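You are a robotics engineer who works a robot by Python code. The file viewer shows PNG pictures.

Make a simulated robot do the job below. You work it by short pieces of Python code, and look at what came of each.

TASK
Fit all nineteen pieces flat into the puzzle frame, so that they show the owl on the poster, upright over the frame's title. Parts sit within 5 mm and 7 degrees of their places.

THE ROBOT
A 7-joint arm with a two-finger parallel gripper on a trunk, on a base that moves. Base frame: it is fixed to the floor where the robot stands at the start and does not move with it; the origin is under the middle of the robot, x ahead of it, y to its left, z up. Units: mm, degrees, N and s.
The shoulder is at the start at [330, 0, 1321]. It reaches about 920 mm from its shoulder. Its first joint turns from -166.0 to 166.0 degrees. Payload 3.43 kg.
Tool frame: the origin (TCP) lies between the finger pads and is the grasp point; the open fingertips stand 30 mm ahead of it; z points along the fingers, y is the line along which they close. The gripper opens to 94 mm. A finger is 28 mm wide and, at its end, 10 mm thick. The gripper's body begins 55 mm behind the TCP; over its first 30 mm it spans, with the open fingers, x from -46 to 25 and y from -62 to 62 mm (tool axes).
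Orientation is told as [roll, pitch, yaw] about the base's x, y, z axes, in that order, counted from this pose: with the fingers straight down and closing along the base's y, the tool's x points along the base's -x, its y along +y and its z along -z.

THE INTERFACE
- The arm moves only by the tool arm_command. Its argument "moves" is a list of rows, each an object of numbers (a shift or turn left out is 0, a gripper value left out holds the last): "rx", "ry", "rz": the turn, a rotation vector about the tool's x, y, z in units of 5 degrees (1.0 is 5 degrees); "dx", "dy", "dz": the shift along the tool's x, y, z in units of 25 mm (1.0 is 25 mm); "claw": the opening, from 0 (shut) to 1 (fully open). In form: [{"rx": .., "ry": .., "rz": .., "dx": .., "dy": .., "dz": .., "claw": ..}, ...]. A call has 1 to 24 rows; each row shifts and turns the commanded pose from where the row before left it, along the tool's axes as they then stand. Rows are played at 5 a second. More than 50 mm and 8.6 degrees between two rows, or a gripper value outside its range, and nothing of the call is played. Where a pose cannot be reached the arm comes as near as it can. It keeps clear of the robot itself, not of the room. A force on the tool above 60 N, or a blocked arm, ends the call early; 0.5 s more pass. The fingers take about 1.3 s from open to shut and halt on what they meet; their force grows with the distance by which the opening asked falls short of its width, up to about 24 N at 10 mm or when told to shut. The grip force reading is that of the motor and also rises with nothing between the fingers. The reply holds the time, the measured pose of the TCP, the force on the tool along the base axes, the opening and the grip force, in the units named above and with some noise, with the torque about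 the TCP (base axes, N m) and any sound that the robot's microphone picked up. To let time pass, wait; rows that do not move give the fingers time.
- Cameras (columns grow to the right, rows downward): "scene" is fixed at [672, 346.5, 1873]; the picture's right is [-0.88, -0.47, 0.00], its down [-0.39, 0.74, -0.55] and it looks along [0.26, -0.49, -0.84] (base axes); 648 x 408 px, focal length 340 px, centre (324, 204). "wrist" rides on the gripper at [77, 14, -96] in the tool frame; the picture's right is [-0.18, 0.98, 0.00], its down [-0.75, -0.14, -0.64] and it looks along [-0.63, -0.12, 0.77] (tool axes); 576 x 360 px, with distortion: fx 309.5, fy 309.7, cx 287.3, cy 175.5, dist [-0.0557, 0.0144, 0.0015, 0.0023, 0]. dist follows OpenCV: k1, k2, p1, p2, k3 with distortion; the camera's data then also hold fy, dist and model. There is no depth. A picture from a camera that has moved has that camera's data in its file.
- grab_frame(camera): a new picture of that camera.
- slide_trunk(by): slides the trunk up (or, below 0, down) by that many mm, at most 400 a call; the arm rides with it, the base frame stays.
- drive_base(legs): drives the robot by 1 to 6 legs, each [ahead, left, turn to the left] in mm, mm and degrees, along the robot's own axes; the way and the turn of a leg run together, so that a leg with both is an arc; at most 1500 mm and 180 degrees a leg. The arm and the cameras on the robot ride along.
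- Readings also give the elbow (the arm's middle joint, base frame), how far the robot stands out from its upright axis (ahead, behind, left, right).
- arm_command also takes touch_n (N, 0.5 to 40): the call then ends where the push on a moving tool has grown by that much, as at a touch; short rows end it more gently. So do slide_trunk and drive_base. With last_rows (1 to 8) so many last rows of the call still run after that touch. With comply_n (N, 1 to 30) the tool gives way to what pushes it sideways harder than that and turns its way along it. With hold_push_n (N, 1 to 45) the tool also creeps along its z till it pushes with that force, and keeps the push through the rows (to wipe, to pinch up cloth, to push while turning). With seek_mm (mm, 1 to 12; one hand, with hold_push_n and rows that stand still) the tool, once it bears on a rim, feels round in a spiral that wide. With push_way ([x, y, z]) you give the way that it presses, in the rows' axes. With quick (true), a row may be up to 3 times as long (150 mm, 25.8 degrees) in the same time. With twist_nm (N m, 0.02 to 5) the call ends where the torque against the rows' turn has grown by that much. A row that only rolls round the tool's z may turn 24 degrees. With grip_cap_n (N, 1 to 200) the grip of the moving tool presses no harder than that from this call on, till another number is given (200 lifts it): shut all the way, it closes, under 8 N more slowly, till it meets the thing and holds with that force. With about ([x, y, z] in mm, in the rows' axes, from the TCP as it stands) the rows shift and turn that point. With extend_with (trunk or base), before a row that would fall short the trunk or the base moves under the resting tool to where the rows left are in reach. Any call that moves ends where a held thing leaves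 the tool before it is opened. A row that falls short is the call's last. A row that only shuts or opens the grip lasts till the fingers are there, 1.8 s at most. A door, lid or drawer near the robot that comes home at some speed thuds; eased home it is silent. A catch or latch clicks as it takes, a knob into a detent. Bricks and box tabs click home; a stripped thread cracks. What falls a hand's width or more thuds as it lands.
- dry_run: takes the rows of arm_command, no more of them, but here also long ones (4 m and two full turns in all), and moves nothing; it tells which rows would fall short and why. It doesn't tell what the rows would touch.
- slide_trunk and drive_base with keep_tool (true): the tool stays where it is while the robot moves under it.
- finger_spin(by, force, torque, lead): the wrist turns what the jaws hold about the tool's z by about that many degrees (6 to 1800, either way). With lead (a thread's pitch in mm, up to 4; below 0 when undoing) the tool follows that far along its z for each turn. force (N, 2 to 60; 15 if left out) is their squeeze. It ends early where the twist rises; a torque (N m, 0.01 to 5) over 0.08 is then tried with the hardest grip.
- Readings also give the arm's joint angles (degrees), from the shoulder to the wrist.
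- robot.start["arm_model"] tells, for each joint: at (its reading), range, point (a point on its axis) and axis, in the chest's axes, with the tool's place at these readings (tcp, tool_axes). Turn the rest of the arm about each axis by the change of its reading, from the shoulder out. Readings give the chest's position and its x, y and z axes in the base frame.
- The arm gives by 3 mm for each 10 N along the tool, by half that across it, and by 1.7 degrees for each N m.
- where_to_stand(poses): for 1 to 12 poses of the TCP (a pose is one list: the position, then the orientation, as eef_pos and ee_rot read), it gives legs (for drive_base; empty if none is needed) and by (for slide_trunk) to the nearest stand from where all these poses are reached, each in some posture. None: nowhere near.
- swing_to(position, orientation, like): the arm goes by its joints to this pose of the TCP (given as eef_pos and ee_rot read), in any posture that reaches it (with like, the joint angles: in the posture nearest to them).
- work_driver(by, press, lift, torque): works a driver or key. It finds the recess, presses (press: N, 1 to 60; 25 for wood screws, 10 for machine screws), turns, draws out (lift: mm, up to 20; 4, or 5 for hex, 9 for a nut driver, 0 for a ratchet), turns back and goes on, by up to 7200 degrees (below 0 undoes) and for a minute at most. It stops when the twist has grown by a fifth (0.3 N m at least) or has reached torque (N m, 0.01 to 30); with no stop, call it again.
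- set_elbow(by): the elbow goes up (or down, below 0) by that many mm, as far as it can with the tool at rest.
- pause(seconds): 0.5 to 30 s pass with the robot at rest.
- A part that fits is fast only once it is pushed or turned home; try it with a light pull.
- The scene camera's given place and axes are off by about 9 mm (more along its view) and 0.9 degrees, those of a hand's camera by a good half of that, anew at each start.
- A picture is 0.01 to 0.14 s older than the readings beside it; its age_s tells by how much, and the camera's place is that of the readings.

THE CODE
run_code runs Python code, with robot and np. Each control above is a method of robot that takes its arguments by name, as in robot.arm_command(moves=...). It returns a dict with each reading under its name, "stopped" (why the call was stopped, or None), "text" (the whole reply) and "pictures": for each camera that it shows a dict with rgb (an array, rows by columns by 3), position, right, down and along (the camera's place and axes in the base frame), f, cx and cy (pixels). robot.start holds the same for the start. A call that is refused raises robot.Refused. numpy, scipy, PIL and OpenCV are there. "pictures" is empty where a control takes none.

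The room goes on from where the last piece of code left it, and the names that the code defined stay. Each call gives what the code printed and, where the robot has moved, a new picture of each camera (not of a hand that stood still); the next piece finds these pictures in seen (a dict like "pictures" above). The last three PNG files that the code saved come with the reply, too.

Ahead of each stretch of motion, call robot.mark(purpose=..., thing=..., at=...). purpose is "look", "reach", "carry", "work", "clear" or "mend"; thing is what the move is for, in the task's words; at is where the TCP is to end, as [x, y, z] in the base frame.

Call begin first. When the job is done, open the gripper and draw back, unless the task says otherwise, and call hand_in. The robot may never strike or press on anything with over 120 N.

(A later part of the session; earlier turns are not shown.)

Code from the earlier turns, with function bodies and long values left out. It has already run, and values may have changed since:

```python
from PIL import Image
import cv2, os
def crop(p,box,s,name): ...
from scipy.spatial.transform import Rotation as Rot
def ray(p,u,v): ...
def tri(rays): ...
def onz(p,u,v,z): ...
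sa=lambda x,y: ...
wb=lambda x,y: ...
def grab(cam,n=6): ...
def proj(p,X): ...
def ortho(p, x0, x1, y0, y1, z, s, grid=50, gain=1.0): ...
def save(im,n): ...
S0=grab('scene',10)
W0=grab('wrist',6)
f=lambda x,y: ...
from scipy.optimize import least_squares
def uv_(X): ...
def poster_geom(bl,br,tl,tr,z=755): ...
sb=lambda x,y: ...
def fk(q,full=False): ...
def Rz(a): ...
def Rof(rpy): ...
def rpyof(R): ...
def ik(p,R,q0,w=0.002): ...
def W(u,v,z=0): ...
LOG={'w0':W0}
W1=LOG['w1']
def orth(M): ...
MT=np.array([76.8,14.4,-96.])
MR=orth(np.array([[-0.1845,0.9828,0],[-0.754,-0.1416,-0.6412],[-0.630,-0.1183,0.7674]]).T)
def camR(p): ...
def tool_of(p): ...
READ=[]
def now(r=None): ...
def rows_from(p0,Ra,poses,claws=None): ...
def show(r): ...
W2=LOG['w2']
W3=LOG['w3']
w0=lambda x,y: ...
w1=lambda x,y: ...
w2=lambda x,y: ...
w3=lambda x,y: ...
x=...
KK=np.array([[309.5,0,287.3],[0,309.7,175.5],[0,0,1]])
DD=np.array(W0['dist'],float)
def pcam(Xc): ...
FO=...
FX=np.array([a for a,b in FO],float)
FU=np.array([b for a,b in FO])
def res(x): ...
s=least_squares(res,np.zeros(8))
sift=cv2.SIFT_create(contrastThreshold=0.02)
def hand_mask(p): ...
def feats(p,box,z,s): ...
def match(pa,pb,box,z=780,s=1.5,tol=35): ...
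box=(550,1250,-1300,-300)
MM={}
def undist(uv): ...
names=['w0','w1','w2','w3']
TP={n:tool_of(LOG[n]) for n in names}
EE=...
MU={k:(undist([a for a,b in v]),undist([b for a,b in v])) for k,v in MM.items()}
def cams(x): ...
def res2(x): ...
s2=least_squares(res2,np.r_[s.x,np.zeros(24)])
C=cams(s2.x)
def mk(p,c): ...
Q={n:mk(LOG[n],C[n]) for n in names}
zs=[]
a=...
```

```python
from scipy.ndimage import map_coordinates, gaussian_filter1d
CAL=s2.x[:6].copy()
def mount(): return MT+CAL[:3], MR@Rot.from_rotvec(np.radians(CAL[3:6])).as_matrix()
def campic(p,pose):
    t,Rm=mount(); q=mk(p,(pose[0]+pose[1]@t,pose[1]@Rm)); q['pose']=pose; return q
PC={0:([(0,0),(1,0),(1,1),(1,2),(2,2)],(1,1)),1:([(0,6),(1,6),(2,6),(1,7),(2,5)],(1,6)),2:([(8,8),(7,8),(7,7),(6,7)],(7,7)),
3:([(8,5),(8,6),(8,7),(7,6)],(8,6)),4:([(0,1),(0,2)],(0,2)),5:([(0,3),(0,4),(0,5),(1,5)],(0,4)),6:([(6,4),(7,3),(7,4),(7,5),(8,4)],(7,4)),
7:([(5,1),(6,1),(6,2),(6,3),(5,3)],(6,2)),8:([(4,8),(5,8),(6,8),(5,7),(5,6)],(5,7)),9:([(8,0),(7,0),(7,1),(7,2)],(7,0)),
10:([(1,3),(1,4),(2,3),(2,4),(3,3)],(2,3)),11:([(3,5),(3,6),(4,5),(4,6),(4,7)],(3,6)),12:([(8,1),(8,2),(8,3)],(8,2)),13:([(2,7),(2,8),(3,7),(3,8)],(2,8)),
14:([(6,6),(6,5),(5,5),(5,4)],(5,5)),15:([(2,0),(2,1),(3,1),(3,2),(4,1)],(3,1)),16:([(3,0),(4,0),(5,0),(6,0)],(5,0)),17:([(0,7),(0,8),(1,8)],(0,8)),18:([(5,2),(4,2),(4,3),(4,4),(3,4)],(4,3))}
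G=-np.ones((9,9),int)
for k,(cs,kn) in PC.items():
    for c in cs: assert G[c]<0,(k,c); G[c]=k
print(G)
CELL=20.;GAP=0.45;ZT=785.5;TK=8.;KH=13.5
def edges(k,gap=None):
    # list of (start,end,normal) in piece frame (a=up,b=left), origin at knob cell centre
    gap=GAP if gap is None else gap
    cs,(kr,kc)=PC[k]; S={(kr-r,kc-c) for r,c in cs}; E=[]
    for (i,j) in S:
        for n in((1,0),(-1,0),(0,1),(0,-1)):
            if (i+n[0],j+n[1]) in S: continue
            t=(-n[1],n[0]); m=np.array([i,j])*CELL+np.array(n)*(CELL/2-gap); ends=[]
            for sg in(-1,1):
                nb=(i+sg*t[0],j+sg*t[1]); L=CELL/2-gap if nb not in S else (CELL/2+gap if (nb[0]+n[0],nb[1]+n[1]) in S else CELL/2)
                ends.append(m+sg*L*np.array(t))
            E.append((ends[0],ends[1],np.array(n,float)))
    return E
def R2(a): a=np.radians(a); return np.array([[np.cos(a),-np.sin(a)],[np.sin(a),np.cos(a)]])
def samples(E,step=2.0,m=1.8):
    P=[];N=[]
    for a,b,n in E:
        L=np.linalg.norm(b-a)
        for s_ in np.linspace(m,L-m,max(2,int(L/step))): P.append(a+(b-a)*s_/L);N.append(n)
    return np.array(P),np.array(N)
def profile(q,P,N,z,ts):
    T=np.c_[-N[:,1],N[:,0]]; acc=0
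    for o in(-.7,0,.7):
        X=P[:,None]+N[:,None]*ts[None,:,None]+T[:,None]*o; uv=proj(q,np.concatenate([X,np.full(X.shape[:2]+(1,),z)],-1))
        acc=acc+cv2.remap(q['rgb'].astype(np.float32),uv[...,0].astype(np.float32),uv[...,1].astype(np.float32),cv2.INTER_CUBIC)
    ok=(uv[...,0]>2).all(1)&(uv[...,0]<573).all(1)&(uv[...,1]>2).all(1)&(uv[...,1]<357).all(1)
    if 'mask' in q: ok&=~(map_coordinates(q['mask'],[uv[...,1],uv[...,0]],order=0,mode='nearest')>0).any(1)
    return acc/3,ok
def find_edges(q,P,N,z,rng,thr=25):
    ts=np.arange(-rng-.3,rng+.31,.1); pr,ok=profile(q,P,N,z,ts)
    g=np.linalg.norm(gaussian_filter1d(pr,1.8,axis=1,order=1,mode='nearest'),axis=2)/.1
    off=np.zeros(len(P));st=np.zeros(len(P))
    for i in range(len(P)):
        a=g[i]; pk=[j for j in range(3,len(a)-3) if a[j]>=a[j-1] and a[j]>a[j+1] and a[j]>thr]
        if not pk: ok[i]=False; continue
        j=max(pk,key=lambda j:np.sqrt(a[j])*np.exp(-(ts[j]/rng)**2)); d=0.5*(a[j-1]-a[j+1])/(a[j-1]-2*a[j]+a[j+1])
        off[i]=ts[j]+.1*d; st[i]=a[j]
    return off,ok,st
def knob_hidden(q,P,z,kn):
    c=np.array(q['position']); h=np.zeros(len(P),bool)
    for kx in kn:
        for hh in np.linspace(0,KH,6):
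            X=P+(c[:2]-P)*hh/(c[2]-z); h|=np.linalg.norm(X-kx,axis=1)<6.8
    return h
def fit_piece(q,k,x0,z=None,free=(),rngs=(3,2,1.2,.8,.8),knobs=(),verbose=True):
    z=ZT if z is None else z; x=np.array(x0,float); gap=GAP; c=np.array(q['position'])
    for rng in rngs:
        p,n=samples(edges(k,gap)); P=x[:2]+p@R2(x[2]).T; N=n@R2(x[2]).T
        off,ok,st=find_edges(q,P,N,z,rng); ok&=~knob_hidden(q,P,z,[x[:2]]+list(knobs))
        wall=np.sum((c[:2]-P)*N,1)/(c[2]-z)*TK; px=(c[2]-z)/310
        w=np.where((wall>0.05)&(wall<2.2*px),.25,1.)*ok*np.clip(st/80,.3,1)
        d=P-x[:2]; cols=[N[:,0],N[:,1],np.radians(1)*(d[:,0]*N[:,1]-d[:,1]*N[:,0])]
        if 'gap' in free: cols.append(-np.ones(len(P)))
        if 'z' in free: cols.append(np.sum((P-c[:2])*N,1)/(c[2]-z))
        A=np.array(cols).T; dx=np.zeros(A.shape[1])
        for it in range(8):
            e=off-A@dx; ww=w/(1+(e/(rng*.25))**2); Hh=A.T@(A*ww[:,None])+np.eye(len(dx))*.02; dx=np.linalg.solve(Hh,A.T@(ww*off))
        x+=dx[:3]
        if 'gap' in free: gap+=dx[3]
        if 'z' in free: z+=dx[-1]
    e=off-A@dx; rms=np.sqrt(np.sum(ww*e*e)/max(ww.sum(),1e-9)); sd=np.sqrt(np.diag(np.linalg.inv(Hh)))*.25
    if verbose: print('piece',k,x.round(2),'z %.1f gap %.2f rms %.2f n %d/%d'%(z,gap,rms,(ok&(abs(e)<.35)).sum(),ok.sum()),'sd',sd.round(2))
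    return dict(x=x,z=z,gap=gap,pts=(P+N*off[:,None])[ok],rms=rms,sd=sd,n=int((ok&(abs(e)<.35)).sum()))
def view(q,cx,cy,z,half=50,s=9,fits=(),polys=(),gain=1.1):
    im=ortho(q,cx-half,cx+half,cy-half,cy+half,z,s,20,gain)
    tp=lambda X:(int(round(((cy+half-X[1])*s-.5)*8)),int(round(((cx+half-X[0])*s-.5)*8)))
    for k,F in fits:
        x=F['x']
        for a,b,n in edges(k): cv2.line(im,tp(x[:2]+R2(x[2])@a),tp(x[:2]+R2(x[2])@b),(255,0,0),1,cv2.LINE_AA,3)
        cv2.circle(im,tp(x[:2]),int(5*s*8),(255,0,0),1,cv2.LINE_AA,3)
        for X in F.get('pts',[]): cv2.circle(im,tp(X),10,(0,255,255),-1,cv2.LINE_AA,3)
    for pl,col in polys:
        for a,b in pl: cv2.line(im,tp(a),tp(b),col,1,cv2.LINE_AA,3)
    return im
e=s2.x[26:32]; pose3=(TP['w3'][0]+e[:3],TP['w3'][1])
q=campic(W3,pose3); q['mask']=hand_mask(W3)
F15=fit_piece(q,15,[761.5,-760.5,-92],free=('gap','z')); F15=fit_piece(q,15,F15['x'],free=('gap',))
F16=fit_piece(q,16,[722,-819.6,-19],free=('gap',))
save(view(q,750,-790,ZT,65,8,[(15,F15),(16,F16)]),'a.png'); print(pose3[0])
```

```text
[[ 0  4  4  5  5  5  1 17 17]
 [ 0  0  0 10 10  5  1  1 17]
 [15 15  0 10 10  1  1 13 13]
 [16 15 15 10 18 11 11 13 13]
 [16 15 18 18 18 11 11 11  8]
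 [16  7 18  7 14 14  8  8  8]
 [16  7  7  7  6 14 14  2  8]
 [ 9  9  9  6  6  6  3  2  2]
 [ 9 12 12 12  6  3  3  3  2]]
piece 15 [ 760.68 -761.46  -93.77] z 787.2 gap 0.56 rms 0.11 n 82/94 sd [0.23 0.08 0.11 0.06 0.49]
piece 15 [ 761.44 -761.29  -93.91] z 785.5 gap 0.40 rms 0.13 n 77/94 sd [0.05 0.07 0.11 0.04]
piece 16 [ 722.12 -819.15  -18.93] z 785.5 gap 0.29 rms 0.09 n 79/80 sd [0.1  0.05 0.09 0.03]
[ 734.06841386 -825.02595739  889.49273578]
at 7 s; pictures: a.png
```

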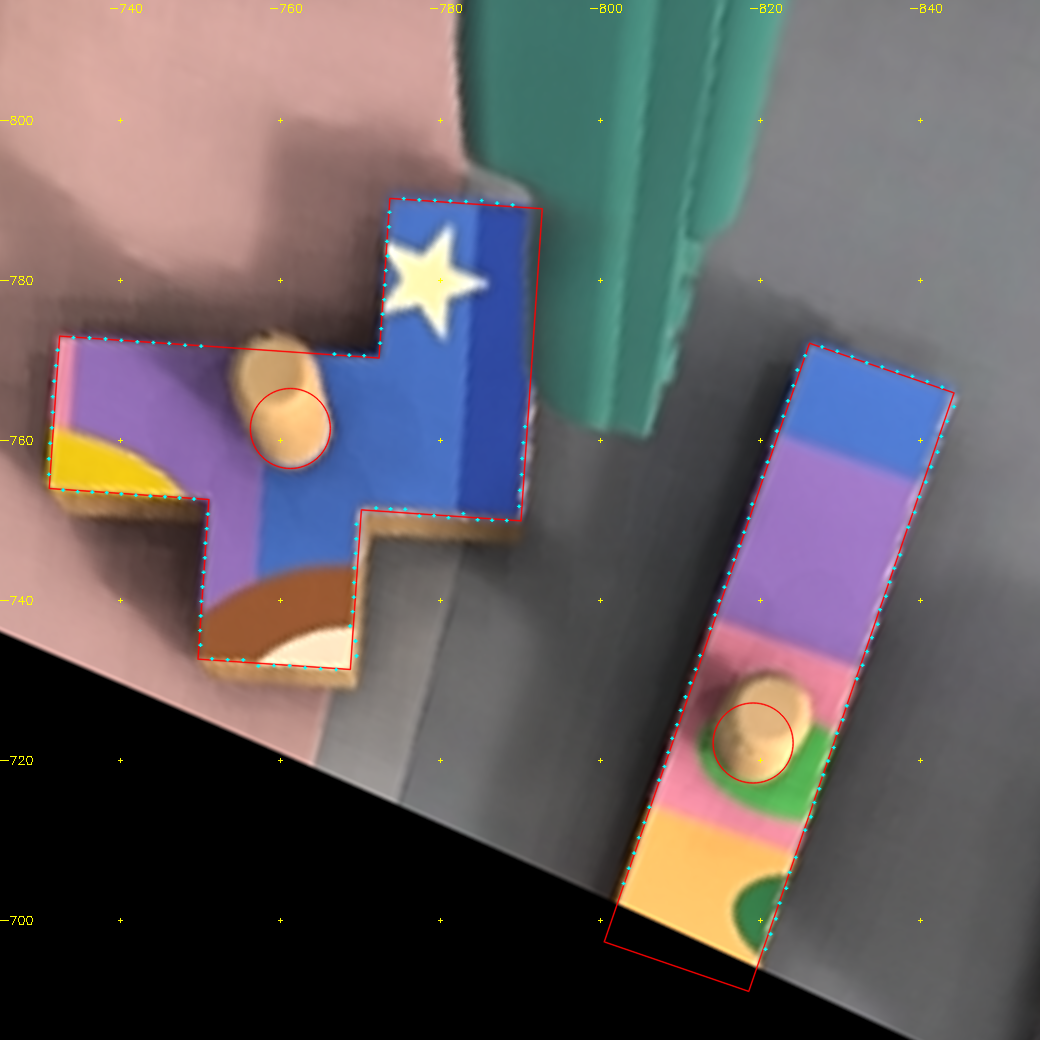

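```python
CP=[pose3[0].copy(),pose3[1].copy()]
def ease(n):
    t=np.arange(1,n+1)/n; return 0.5*t+0.25*(1-np.cos(np.pi*t))
def line(p,R,q,Q_,n):
    w=Rot.from_matrix(Q_@R.T).as_rotvec()
    return [(p+(q-p)*a,Rot.from_rotvec(w*a).as_matrix()@R) for a in ease(n)]
HIST=[]
def play(poses,claws=None,**kw):
    global CP
    for i in range(0,len(poses),24):
        ch=poses[i:i+24]; rows=rows_from(CP[0],CP[1],ch,None if claws is None else claws[i:i+24])
        r=robot.arm_command(moves=rows,**kw); CP=[np.array(ch[-1][0],float),ch[-1][1]]
        show(r); pc,Rc=now(); pm=(pc+np.array(r['eef_pos']))/2; Rm=orth(Rc+Rof(r['ee_rot']))
        r['pose']=(pm,Rm); dR=np.degrees(Rot.from_matrix(Rm@CP[1].T).as_rotvec())
        print('   meas-cmd',(pm-CP[0]).round(2),dR.round(2)); HIST.append((CP[0].copy(),CP[1].copy(),r,pc,Rc))
        if r['stopped']: print('STOPPED',r['stopped']); break
    return r
def snap(name,pose=None,n=5):
    p=grab('wrist',n); q=campic(p,(CP[0].copy(),CP[1].copy()) if pose is None else pose); q['mask']=hand_mask(p); LOG[name]=q; return q
robot.mark(purpose='reach',thing='straight puzzle piece (left edge)',at=[722,-819,819])
r=play(line(CP[0],CP[1],np.array([721.6,-819.2,842]),Rof([0,0,-14]),4),[.24]*4)
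q=snap('p16a')
Fa=fit_piece(q,16,F16['x'],free=('gap','z')); Fb=fit_piece(q,15,F15['x'],free=('gap','z'))
Fa=fit_piece(q,16,F16['x'],z=786.5); Fb=fit_piece(q,15,F15['x'],z=786.5)
save(view(q,740,-790,786.5,65,8,[(15,Fb),(16,Fa)]),'a.png')
```

```text
t 8.7 stop None eef [721.9, -820.7, 840.6] [0.2, 0.1, -14.0] | cam [ 720.8  -821.91  840.39] [  0.14   0.06 -14.  ] F [0.0, 0.4, -0.7] T [0.0, -0.04, 0.02] w 22.7 0.0 q [121.4, 78.3, -109.3, 128.6, 68.9, -82.9, 11.0] el [403.8, -705.7, 1100.6] chest [633.7, -424.3, 1188.3]
   >> joints allow a turn about the tool's z of: [170.0, -190.0]
   meas-cmd [-0.25 -2.1  -1.5 ] [ 0.18  0.03 -0.  ]
piece 16 [ 722.39 -817.56  -19.03] z 787.9 gap 0.42 rms 0.07 n 63/63 sd [0.24 0.11 0.11 0.07 0.56]
piece 15 [ 761.28 -759.84  -93.42] z 788.2 gap 0.63 rms 0.13 n 101/103 sd [0.31 0.07 0.12 0.06 0.42]
piece 16 [ 722.71 -817.82  -19.15] z 786.5 gap 0.45 rms 0.10 n 58/63 sd [0.08 0.05 0.1 ]
piece 15 [ 762.58 -759.55  -93.37] z 786.5 gap 0.45 rms 0.14 n 91/103 sd [0.05 0.05 0.12]
at 9 s; pictures: scene, wrist, a.png
```

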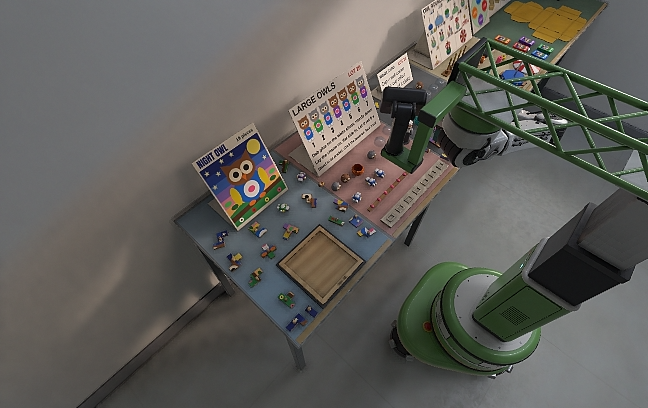

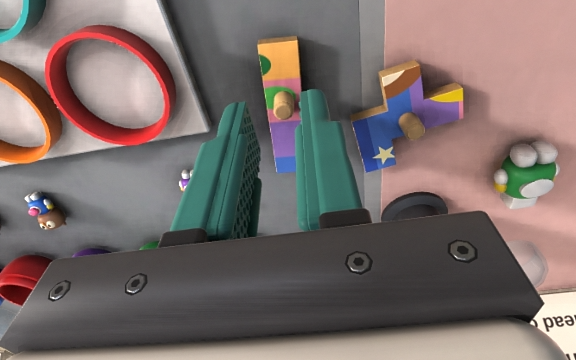

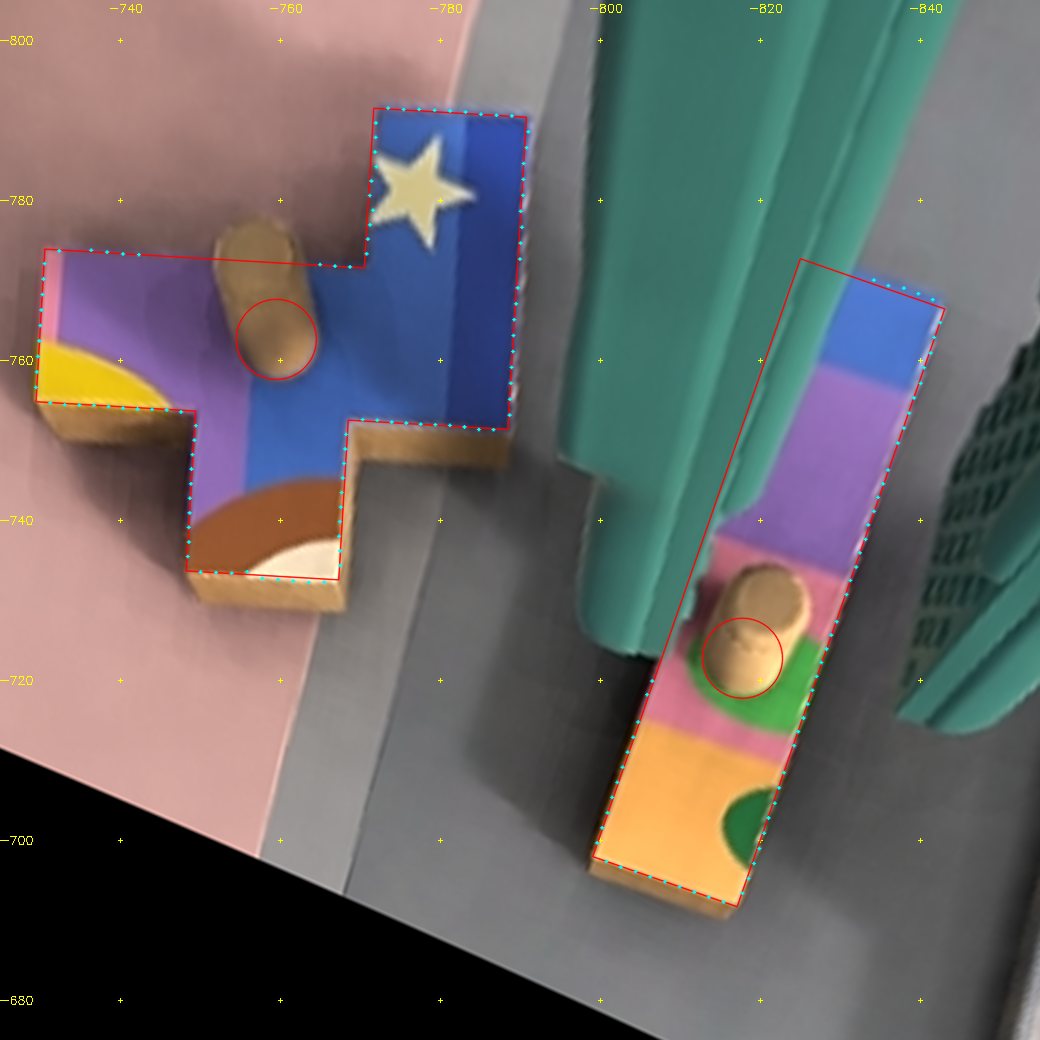

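```python
tgt=np.array([722.4,-817.6,788+32.5]); Q_=Rof([0,0,-14])
ps=line(CP[0],CP[1],tgt,Q_,3)+[(tgt,Q_)]*2
r=play(ps,[.24]*4+[0])
q=snap('p16b')
crop(q,(200,30,380,240),5,'b.png')
Fb=fit_piece(q,15,F15['x'],free=('gap','z'))
Fa=fit_piece(q,16,[722.4,-817.6,-19],z=Fb['z']); 
save(view(q,740,-790,Fb['z'],65,8,[(15,Fb),(16,Fa)]),'a.png')
```

```text
t 10.6 stop None eef [721.9, -819.5, 819.5] [-0.2, -0.2, -14.2] | cam [ 721.49 -819.98  820.1 ] [ -0.11  -0.2  -14.06] F [-0.4, 0.6, 0.9] T [0.02, 0.0, -0.02] w 9.1 24.2 q [121.5, 76.4, -111.9, 127.4, 65.5, -81.5, 10.8] el [405.9, -699.5, 1087.0] chest [633.7, -424.3, 1188.3]
   >> mean force: [-0.06, 0.13, -0.05]
   >> joints allow a turn about the tool's z of: [180.0, -200.0]
   meas-cmd [-0.71 -2.14 -0.7 ] [-0.2  -0.16 -0.13]
piece 15 [ 761.25 -759.2   -93.9 ] z 787.3 gap 0.46 rms 0.11 n 93/104 sd [0.29 0.08 0.12 0.06 0.34]
piece 16 [ 721.86 -817.85  -18.45] z 787.3 gap 0.45 rms 0.09 n 26/27 sd [0.09 0.12 0.32]
at 11 s; pictures: scene, wrist, b.png, a.png
```

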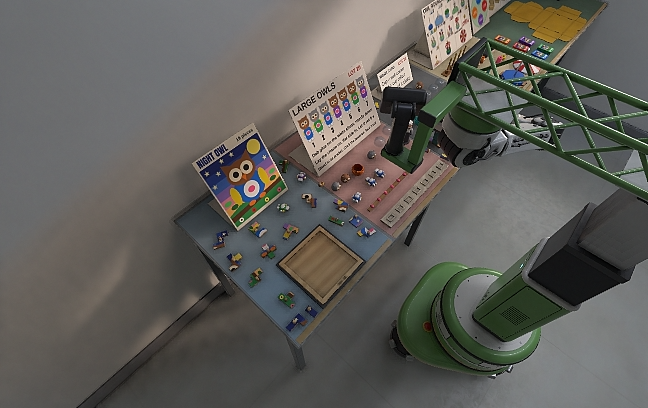

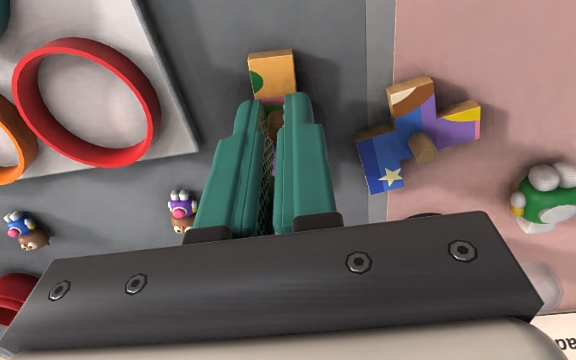

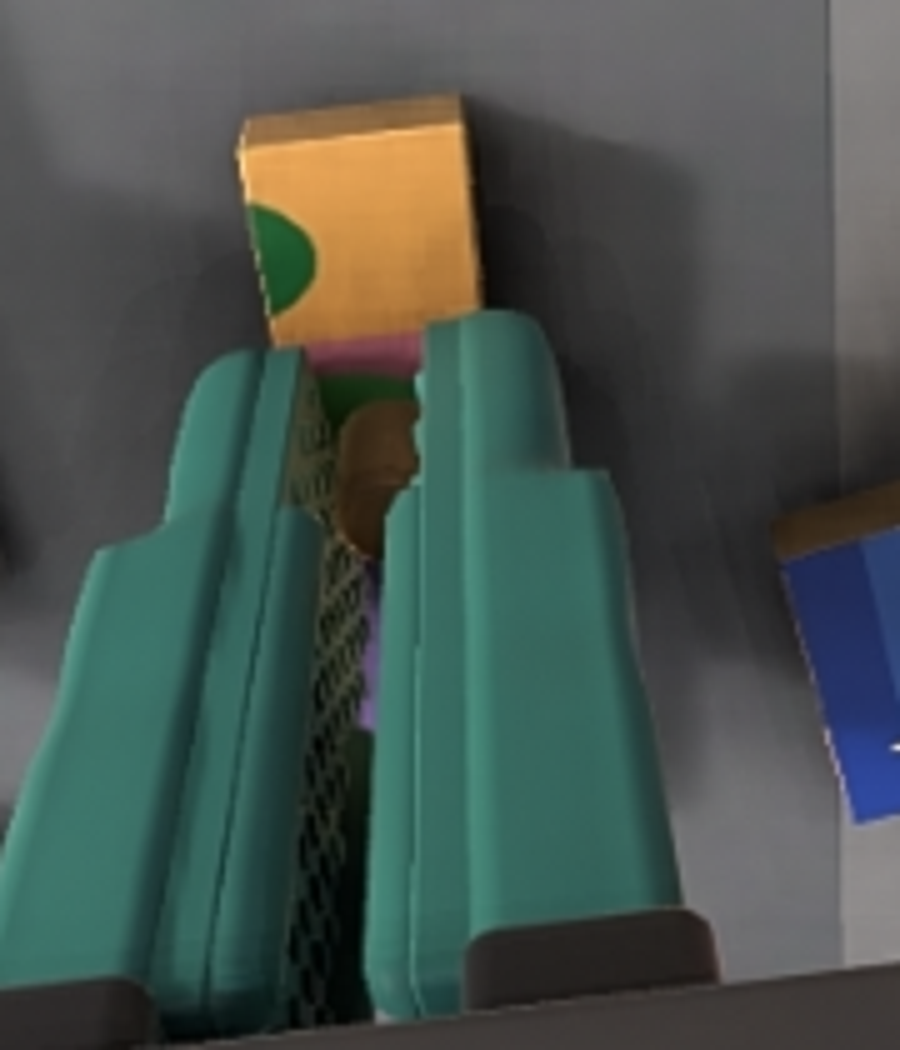

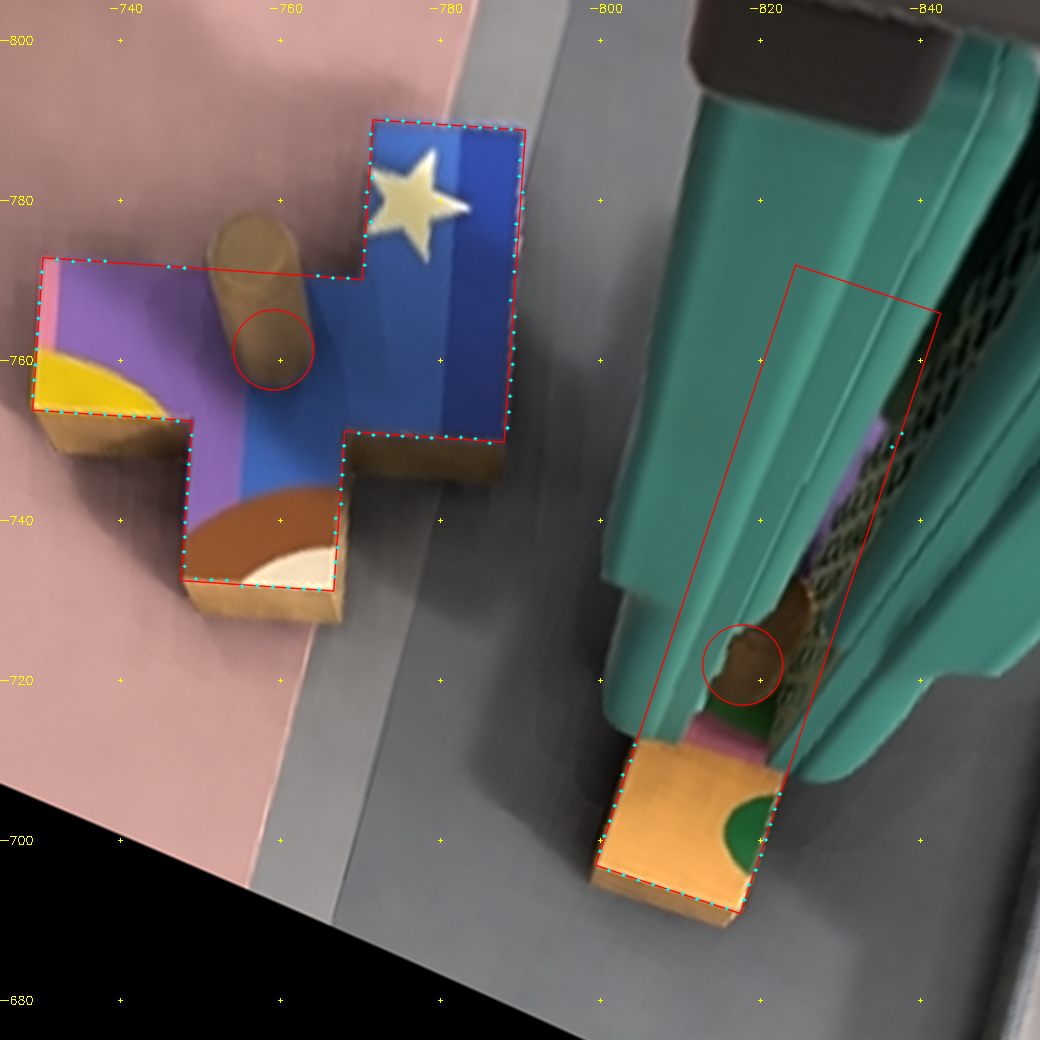

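```python
ZT=786.3
INH={16:dict(x=Fa['x'].copy(),z=Fb['z'],pose=(CP[0].copy(),CP[1].copy()))}
print('glue top',tri([ray(Q['w1'],*w1(686,296)),ray(Q['w2'],*w2(718,165))]))
# scene <-> wrist0 correspondences on piece tops (z=ZT) and table (z=778)
cor=[(sa(547,886),wb(875,427),ZT),(sa(597,925),wb(908,360),ZT),(sa(630,1110),wb(1125,203),778),(sa(892,545),wb(231,382),ZT),(sa(955,478),wb(83,375),785),(sa(718,560),wb(370,518),780),(sa(735,932),wb(878,226),780),(sa(660,437),wb(243,655),ZT)]
XS=[onz(Q['w0'],*w,z) for s_,w,z in cor]; US=[s_ for s_,w,z in cor]
for s_,X in [(sb(185,550),onz(Q['w2'],*w2(697,261),778)),(sb(201,460),onz(Q['w2'],*w2(560,347),778)),(sa(714,345),onz(Q['w0'],*wb(84,674),778)),(sb(563,678),onz(Q['w0'],*w0(283,118),782)),(sb(447,608),onz(Q['w0'],*w0(363,346),782)),(f(932,667),onz(Q['w0'],*wb(245,729),778))]:
    XS.append(X);US.append(s_)
XS=np.array(XS);US=np.array(US)
def scam(x):
    R=Rot.from_rotvec(np.radians(x[3:])).as_matrix()@camR(S0); return mk(S0,(S0['position']+x[:3],R))
ss=least_squares(lambda x:np.r_[((proj(scam(x),XS)-US)/.5).ravel(),x[:3]/10,x[3:]/.8],np.zeros(6),loss='soft_l1'); print(ss.x.round(2),(ss.fun[:-6]*.5).round(1).reshape(-1,2).tolist())
SC=scam(ss.x); SCX=ss.x
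save(ortho(SC,760,1320,-440,220,ZT,2,50,1.5),'a.png')
save(ortho(Q['w0'],760,1320,-440,220,ZT,2,50,1.0),'b.png')
```

```text
glue top (array([ 846.68237309, -772.96113203,  894.18189996]), [0.1, 0.1])
[-9.04  9.7  16.54 -0.23 -0.06 -0.08] [[0.5, 0.1], [0.7, -0.1], [-0.3, -0.3], [0.5, -0.5], [0.0, 0.1], [-0.1, 0.3], [-0.5, 1.9], [0.1, -0.9], [-0.9, 2.5], [-0.0, -0.5], [-0.0, 0.3], [0.9, 0.1], [-0.1, -0.0], [-0.5, -0.5]]
at 11 s; pictures: a.png, b.png
```

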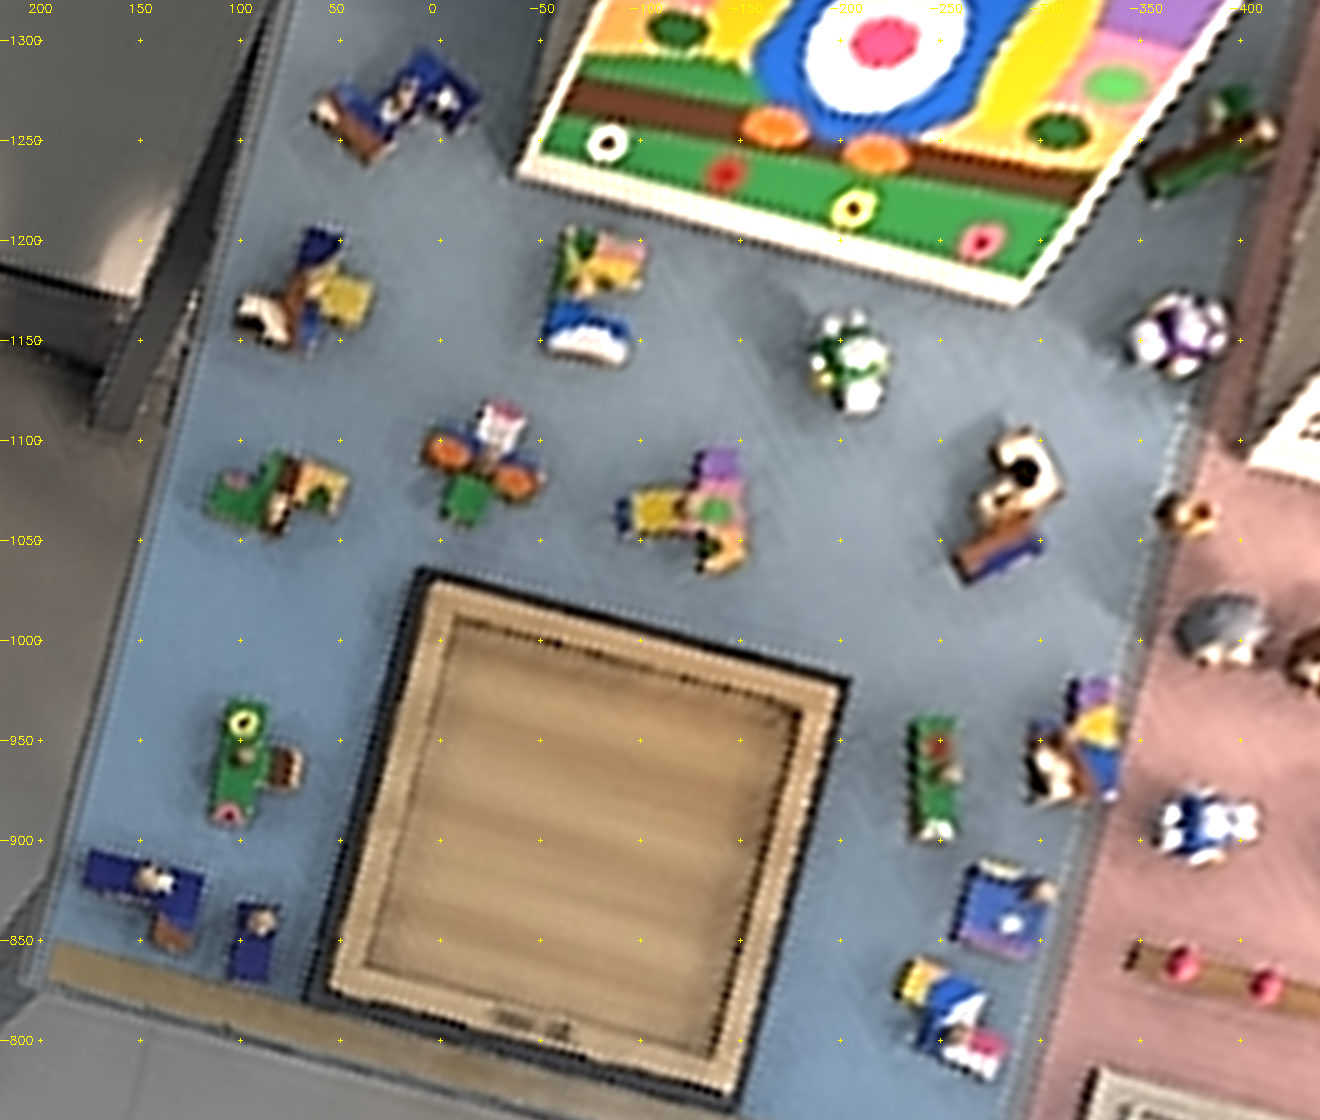

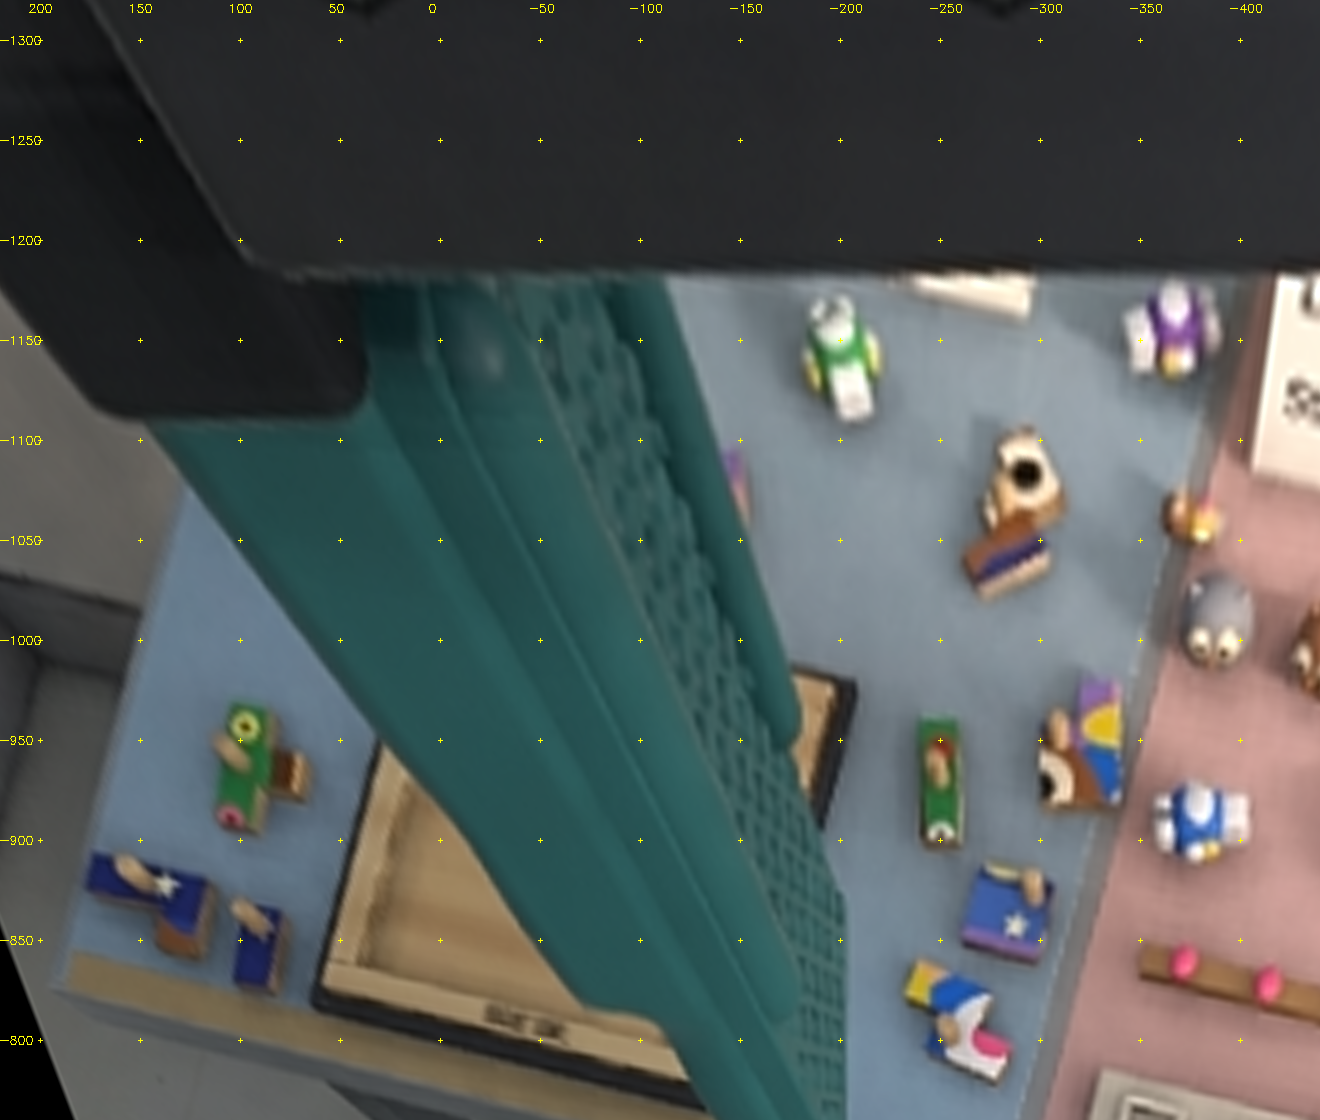

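```python
FR=np.array([901.5,-72,-14.3])
def cellw(r,c,fr=None):
    fr=FR if fr is None else fr; return fr[:2]+R2(fr[2])@np.array([(4-r)*CELL,(4-c)*CELL])
def yaw_of(R): return rpyof(R)[2]
def smooth(ctrl,it=5):
    P=np.array(ctrl,float)
    for _ in range(it):
        A=.75*P[:-1]+.25*P[1:];B=.25*P[:-1]+.75*P[1:]; M=np.stack([A,B],1).reshape(-1,3); P=np.vstack([P[0],M[1:-1],P[-1]]) if len(P)>2 else P
    return P
def path(ctrl,y0,y1,vmax=47,z_turn=(10,0),acc=17,R_start=None):
    P=smooth(ctrl); L=np.r_[0,np.cumsum(np.linalg.norm(np.diff(P,axis=0),axis=1))]; T=L[-1]
    for n in range(2,80):
        cap=np.minimum(np.arange(1,n+1),np.arange(n,0,-1))*acc-acc*.35
        v=np.minimum(cap,vmax)
        if v.sum()<T: continue
        a,b=0,vmax
        for _ in range(30):
            m=(a+b)/2
            if np.minimum(cap,m).sum()<T:a=m
            else:b=m
        v=np.minimum(cap,b); s_=np.cumsum(v); s_*=T/s_[-1]; s0=np.r_[0,s_[:-1]]
        w=((s0>=z_turn[0])&(T-s_>=z_turn[1]-1e-6)).astype(float); idx=np.where(w>0)[0]
        if len(idx)==0:
            if abs(y1-y0)>1: continue
            w[:]=1; idx=np.arange(n)
        if len(idx)>4: w[idx[0]]=.6;w[idx[-1]]=.6
        dy=w/w.sum()*(y1-y0)
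        if abs(dy).max()<=8.45: break
    ys=y0+np.cumsum(dy)
    return [(np.array([np.interp(a,L,P[:,j]) for j in range(3)]),Rof([0,0,y])) for a,y in zip(s_,ys)]
def polar(az,r,z): return np.array([SH[0]+r*np.cos(np.radians(az)),SH[1]+r*np.sin(np.radians(az)),z])
SH=np.array([633.7,-424.2,1188.3])
def dry(poses):
    k=max(1,int(np.ceil(len(poses)/24))); ps=poses[::-1][::k][::-1]
    print(len(poses),'rows:',robot.dry_run(moves=rows_from(CP[0],CP[1],ps))['text'])
look=np.r_[cellw(7.3,2.5),905]
ctrl=[CP[0],CP[0]+[0,0,130],polar(-58,370,975),polar(-20,385,950),polar(20,390,915),look]
ps=path(ctrl,-14,-9.5); dry(ps); print(np.array([p for p,_ in ps]).round())
```

```text
25 rows: every row is in reach
[[ 722. -818.  832.]
 [ 722. -818.  860.]
 [ 725. -816.  905.]
 [ 742. -803.  944.]
 [ 775. -778.  963.]
 [ 811. -749.  968.]
 [ 845. -718.  969.]
 [ 877. -685.  967.]
 [ 909. -651.  963.]
 [ 938. -616.  958.]
 [ 962. -576.  953.]
 [ 979. -534.  947.]
 [ 991. -490.  941.]
 [ 997. -444.  935.]
 [ 998. -399.  929.]
 [ 993. -353.  924.]
 [ 985. -308.  920.]
 [ 971. -264.  916.]
 [ 954. -221.  913.]
 [ 933. -180.  911.]
 [ 911. -139.  909.]
 [ 888.  -99.  908.]
 [ 865.  -60.  906.]
 [ 851.  -36.  905.]
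 [ 845.  -27.  905.]]
at 11 s; pictures: scene, wrist
```

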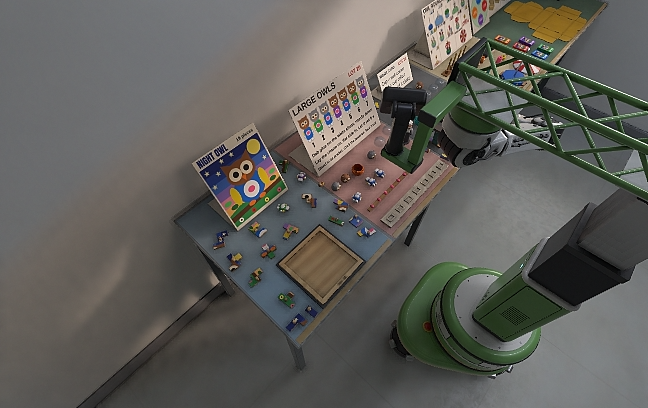

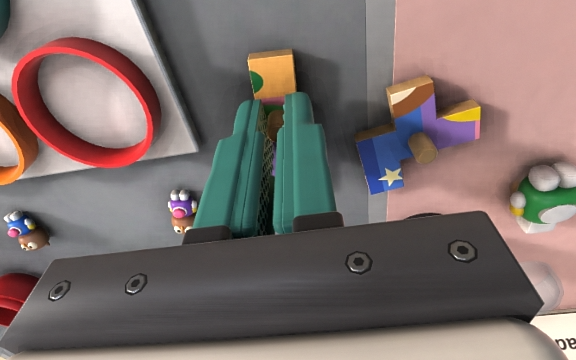

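```python
ps=path(ctrl,-14,-9.5,vmax=49.6,acc=20); print(len(ps))
robot.mark(purpose='carry',thing='straight puzzle piece (left edge)',at=list(np.r_[cellw(5,0),825]))
r=play(ps)
q=snap('f1')
save(view(q,FR[0],FR[1],788,135,4.2),'a.png')
```

```text
24
t 16.4 stop None eef [847.7, -27.9, 903.8] [-0.4, 0.2, -9.5] | cam [847.34 -29.05 902.91] [-0.3  -0.03 -9.48] F [0.3, -0.7, -0.1] T [-0.03, 0.0, 0.0] w 9.1 23.9 q [-20.5, 72.6, -93.2, 123.2, 74.0, -96.9, 139.1] el [976.8, -344.0, 1081.0] chest [634.2, -423.9, 1192.5]
   >> joints allow a turn about the tool's z of: [40.0, -310.0]
   meas-cmd [ 2.57 -1.85 -1.64] [-0.33  0.14  0.01]
at 16 s; pictures: scene, wrist, a.png
```

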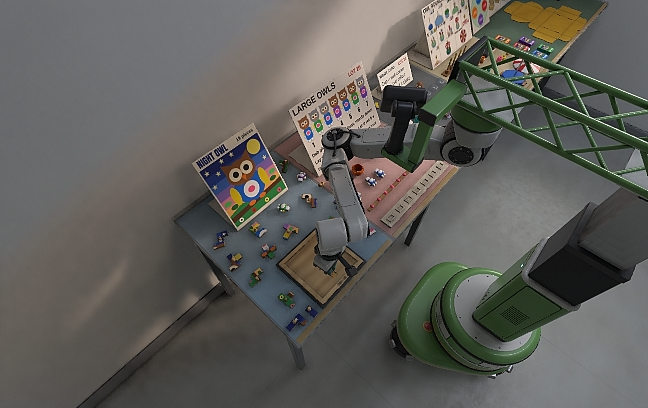

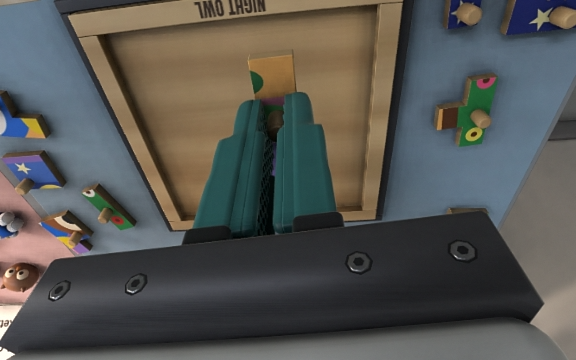

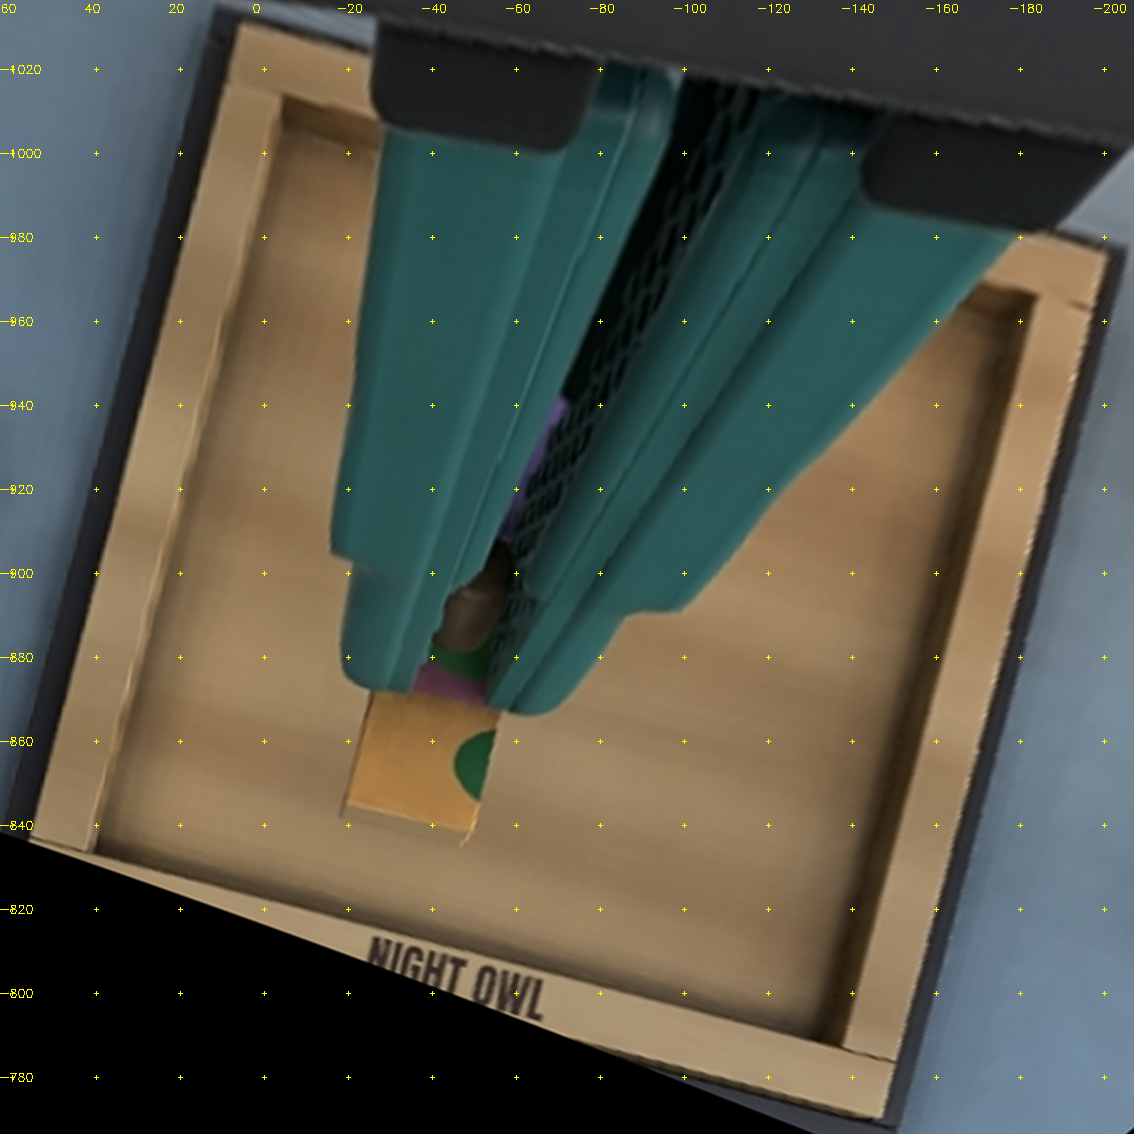

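```python
pose=r['pose']; q=campic(LOG['f1'],pose); 
GM=np.zeros((360,576),np.uint8)
cv2.fillPoly(GM,[np.array([[0,330],[24,272],[50,254],[180,240],[182,226],[191,222],[214,138],[229,131],[233,108],[243,97],[262,96],[283,91],[303,89],[313,100],[316,120],[326,121],[338,206],[346,212],[347,222],[490,205],[550,305],[560,360],[0,360]])],255)
q['mask']=GM; LOG['f1']=q
PP={0:(1268,20,-138+0),1:(1172,63,-15),2:(1066,80,-105),3:(939,98,-95),4:(857,91,84),5:(881,146,-12),6:(1087,-21,-22),7:(1182,-67,-100),8:(1065,-117,-2),9:(1250,-405,-155),10:(1070,-290,-150),11:(951,-310,90),12:(932,-249,88),13:(875,-294,-13),14:(809,-257,150),15:(761.3,-760.5,-93.7)}
fits=[]
for k in (3,12,13,14,5,4,11):
    F=fit_piece(q,k,PP[k],rngs=(5,4,3,2,1.2,.8)); fits.append((k,F))
save(view(q,900,100,ZT,80,7,fits),'a.png'); save(view(q,885,-280,ZT,100,5.5,fits,gain=1.5),'b.png')
def sq(h): return [(np.array([h,h]),np.array([h,-h]),np.array([1.,0])),(np.array([-h,h]),np.array([-h,-h]),np.array([-1.,0])),(np.array([h,h]),np.array([-h,h]),np.array([0,1.])),(np.array([h,-h]),np.array([-h,-h]),np.array([0,-1.]))]
crop(q,(60,0,420,240),3.4,'c.png')
```

```text
piece 3 [938.47  98.89 -99.52] z 786.3 gap 0.45 rms 0.19 n 64/82 sd [0.08 0.07 0.17]
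piece 12 [ 931.   -250.84   90.28] z 786.3 gap 0.45 rms 0.17 n 39/47 sd [0.1  0.08 0.26]
piece 13 [ 871.97 -298.2   -14.86] z 786.3 gap 0.45 rms 0.12 n 44/52 sd [0.09 0.09 0.27]
piece 14 [ 813.93 -262.18  156.28] z 786.3 gap 0.45 rms 0.19 n 11/17 sd [0.23 0.19 0.69]
piece 5 [881.77 146.01 -12.87] z 786.3 gap 0.45 rms 0.11 n 17/20 sd [0.21 0.12 0.68]
piece 4 [854.14  90.48  80.37] z 786.3 gap 0.45 rms 0.14 n 7/10 sd [0.23 0.13 1.33]
piece 11 [ 949.88 -311.64   89.76] z 786.3 gap 0.45 rms 0.17 n 36/49 sd [0.1  0.07 0.21]
at 16 s; pictures: a.png, b.png, c.png
```

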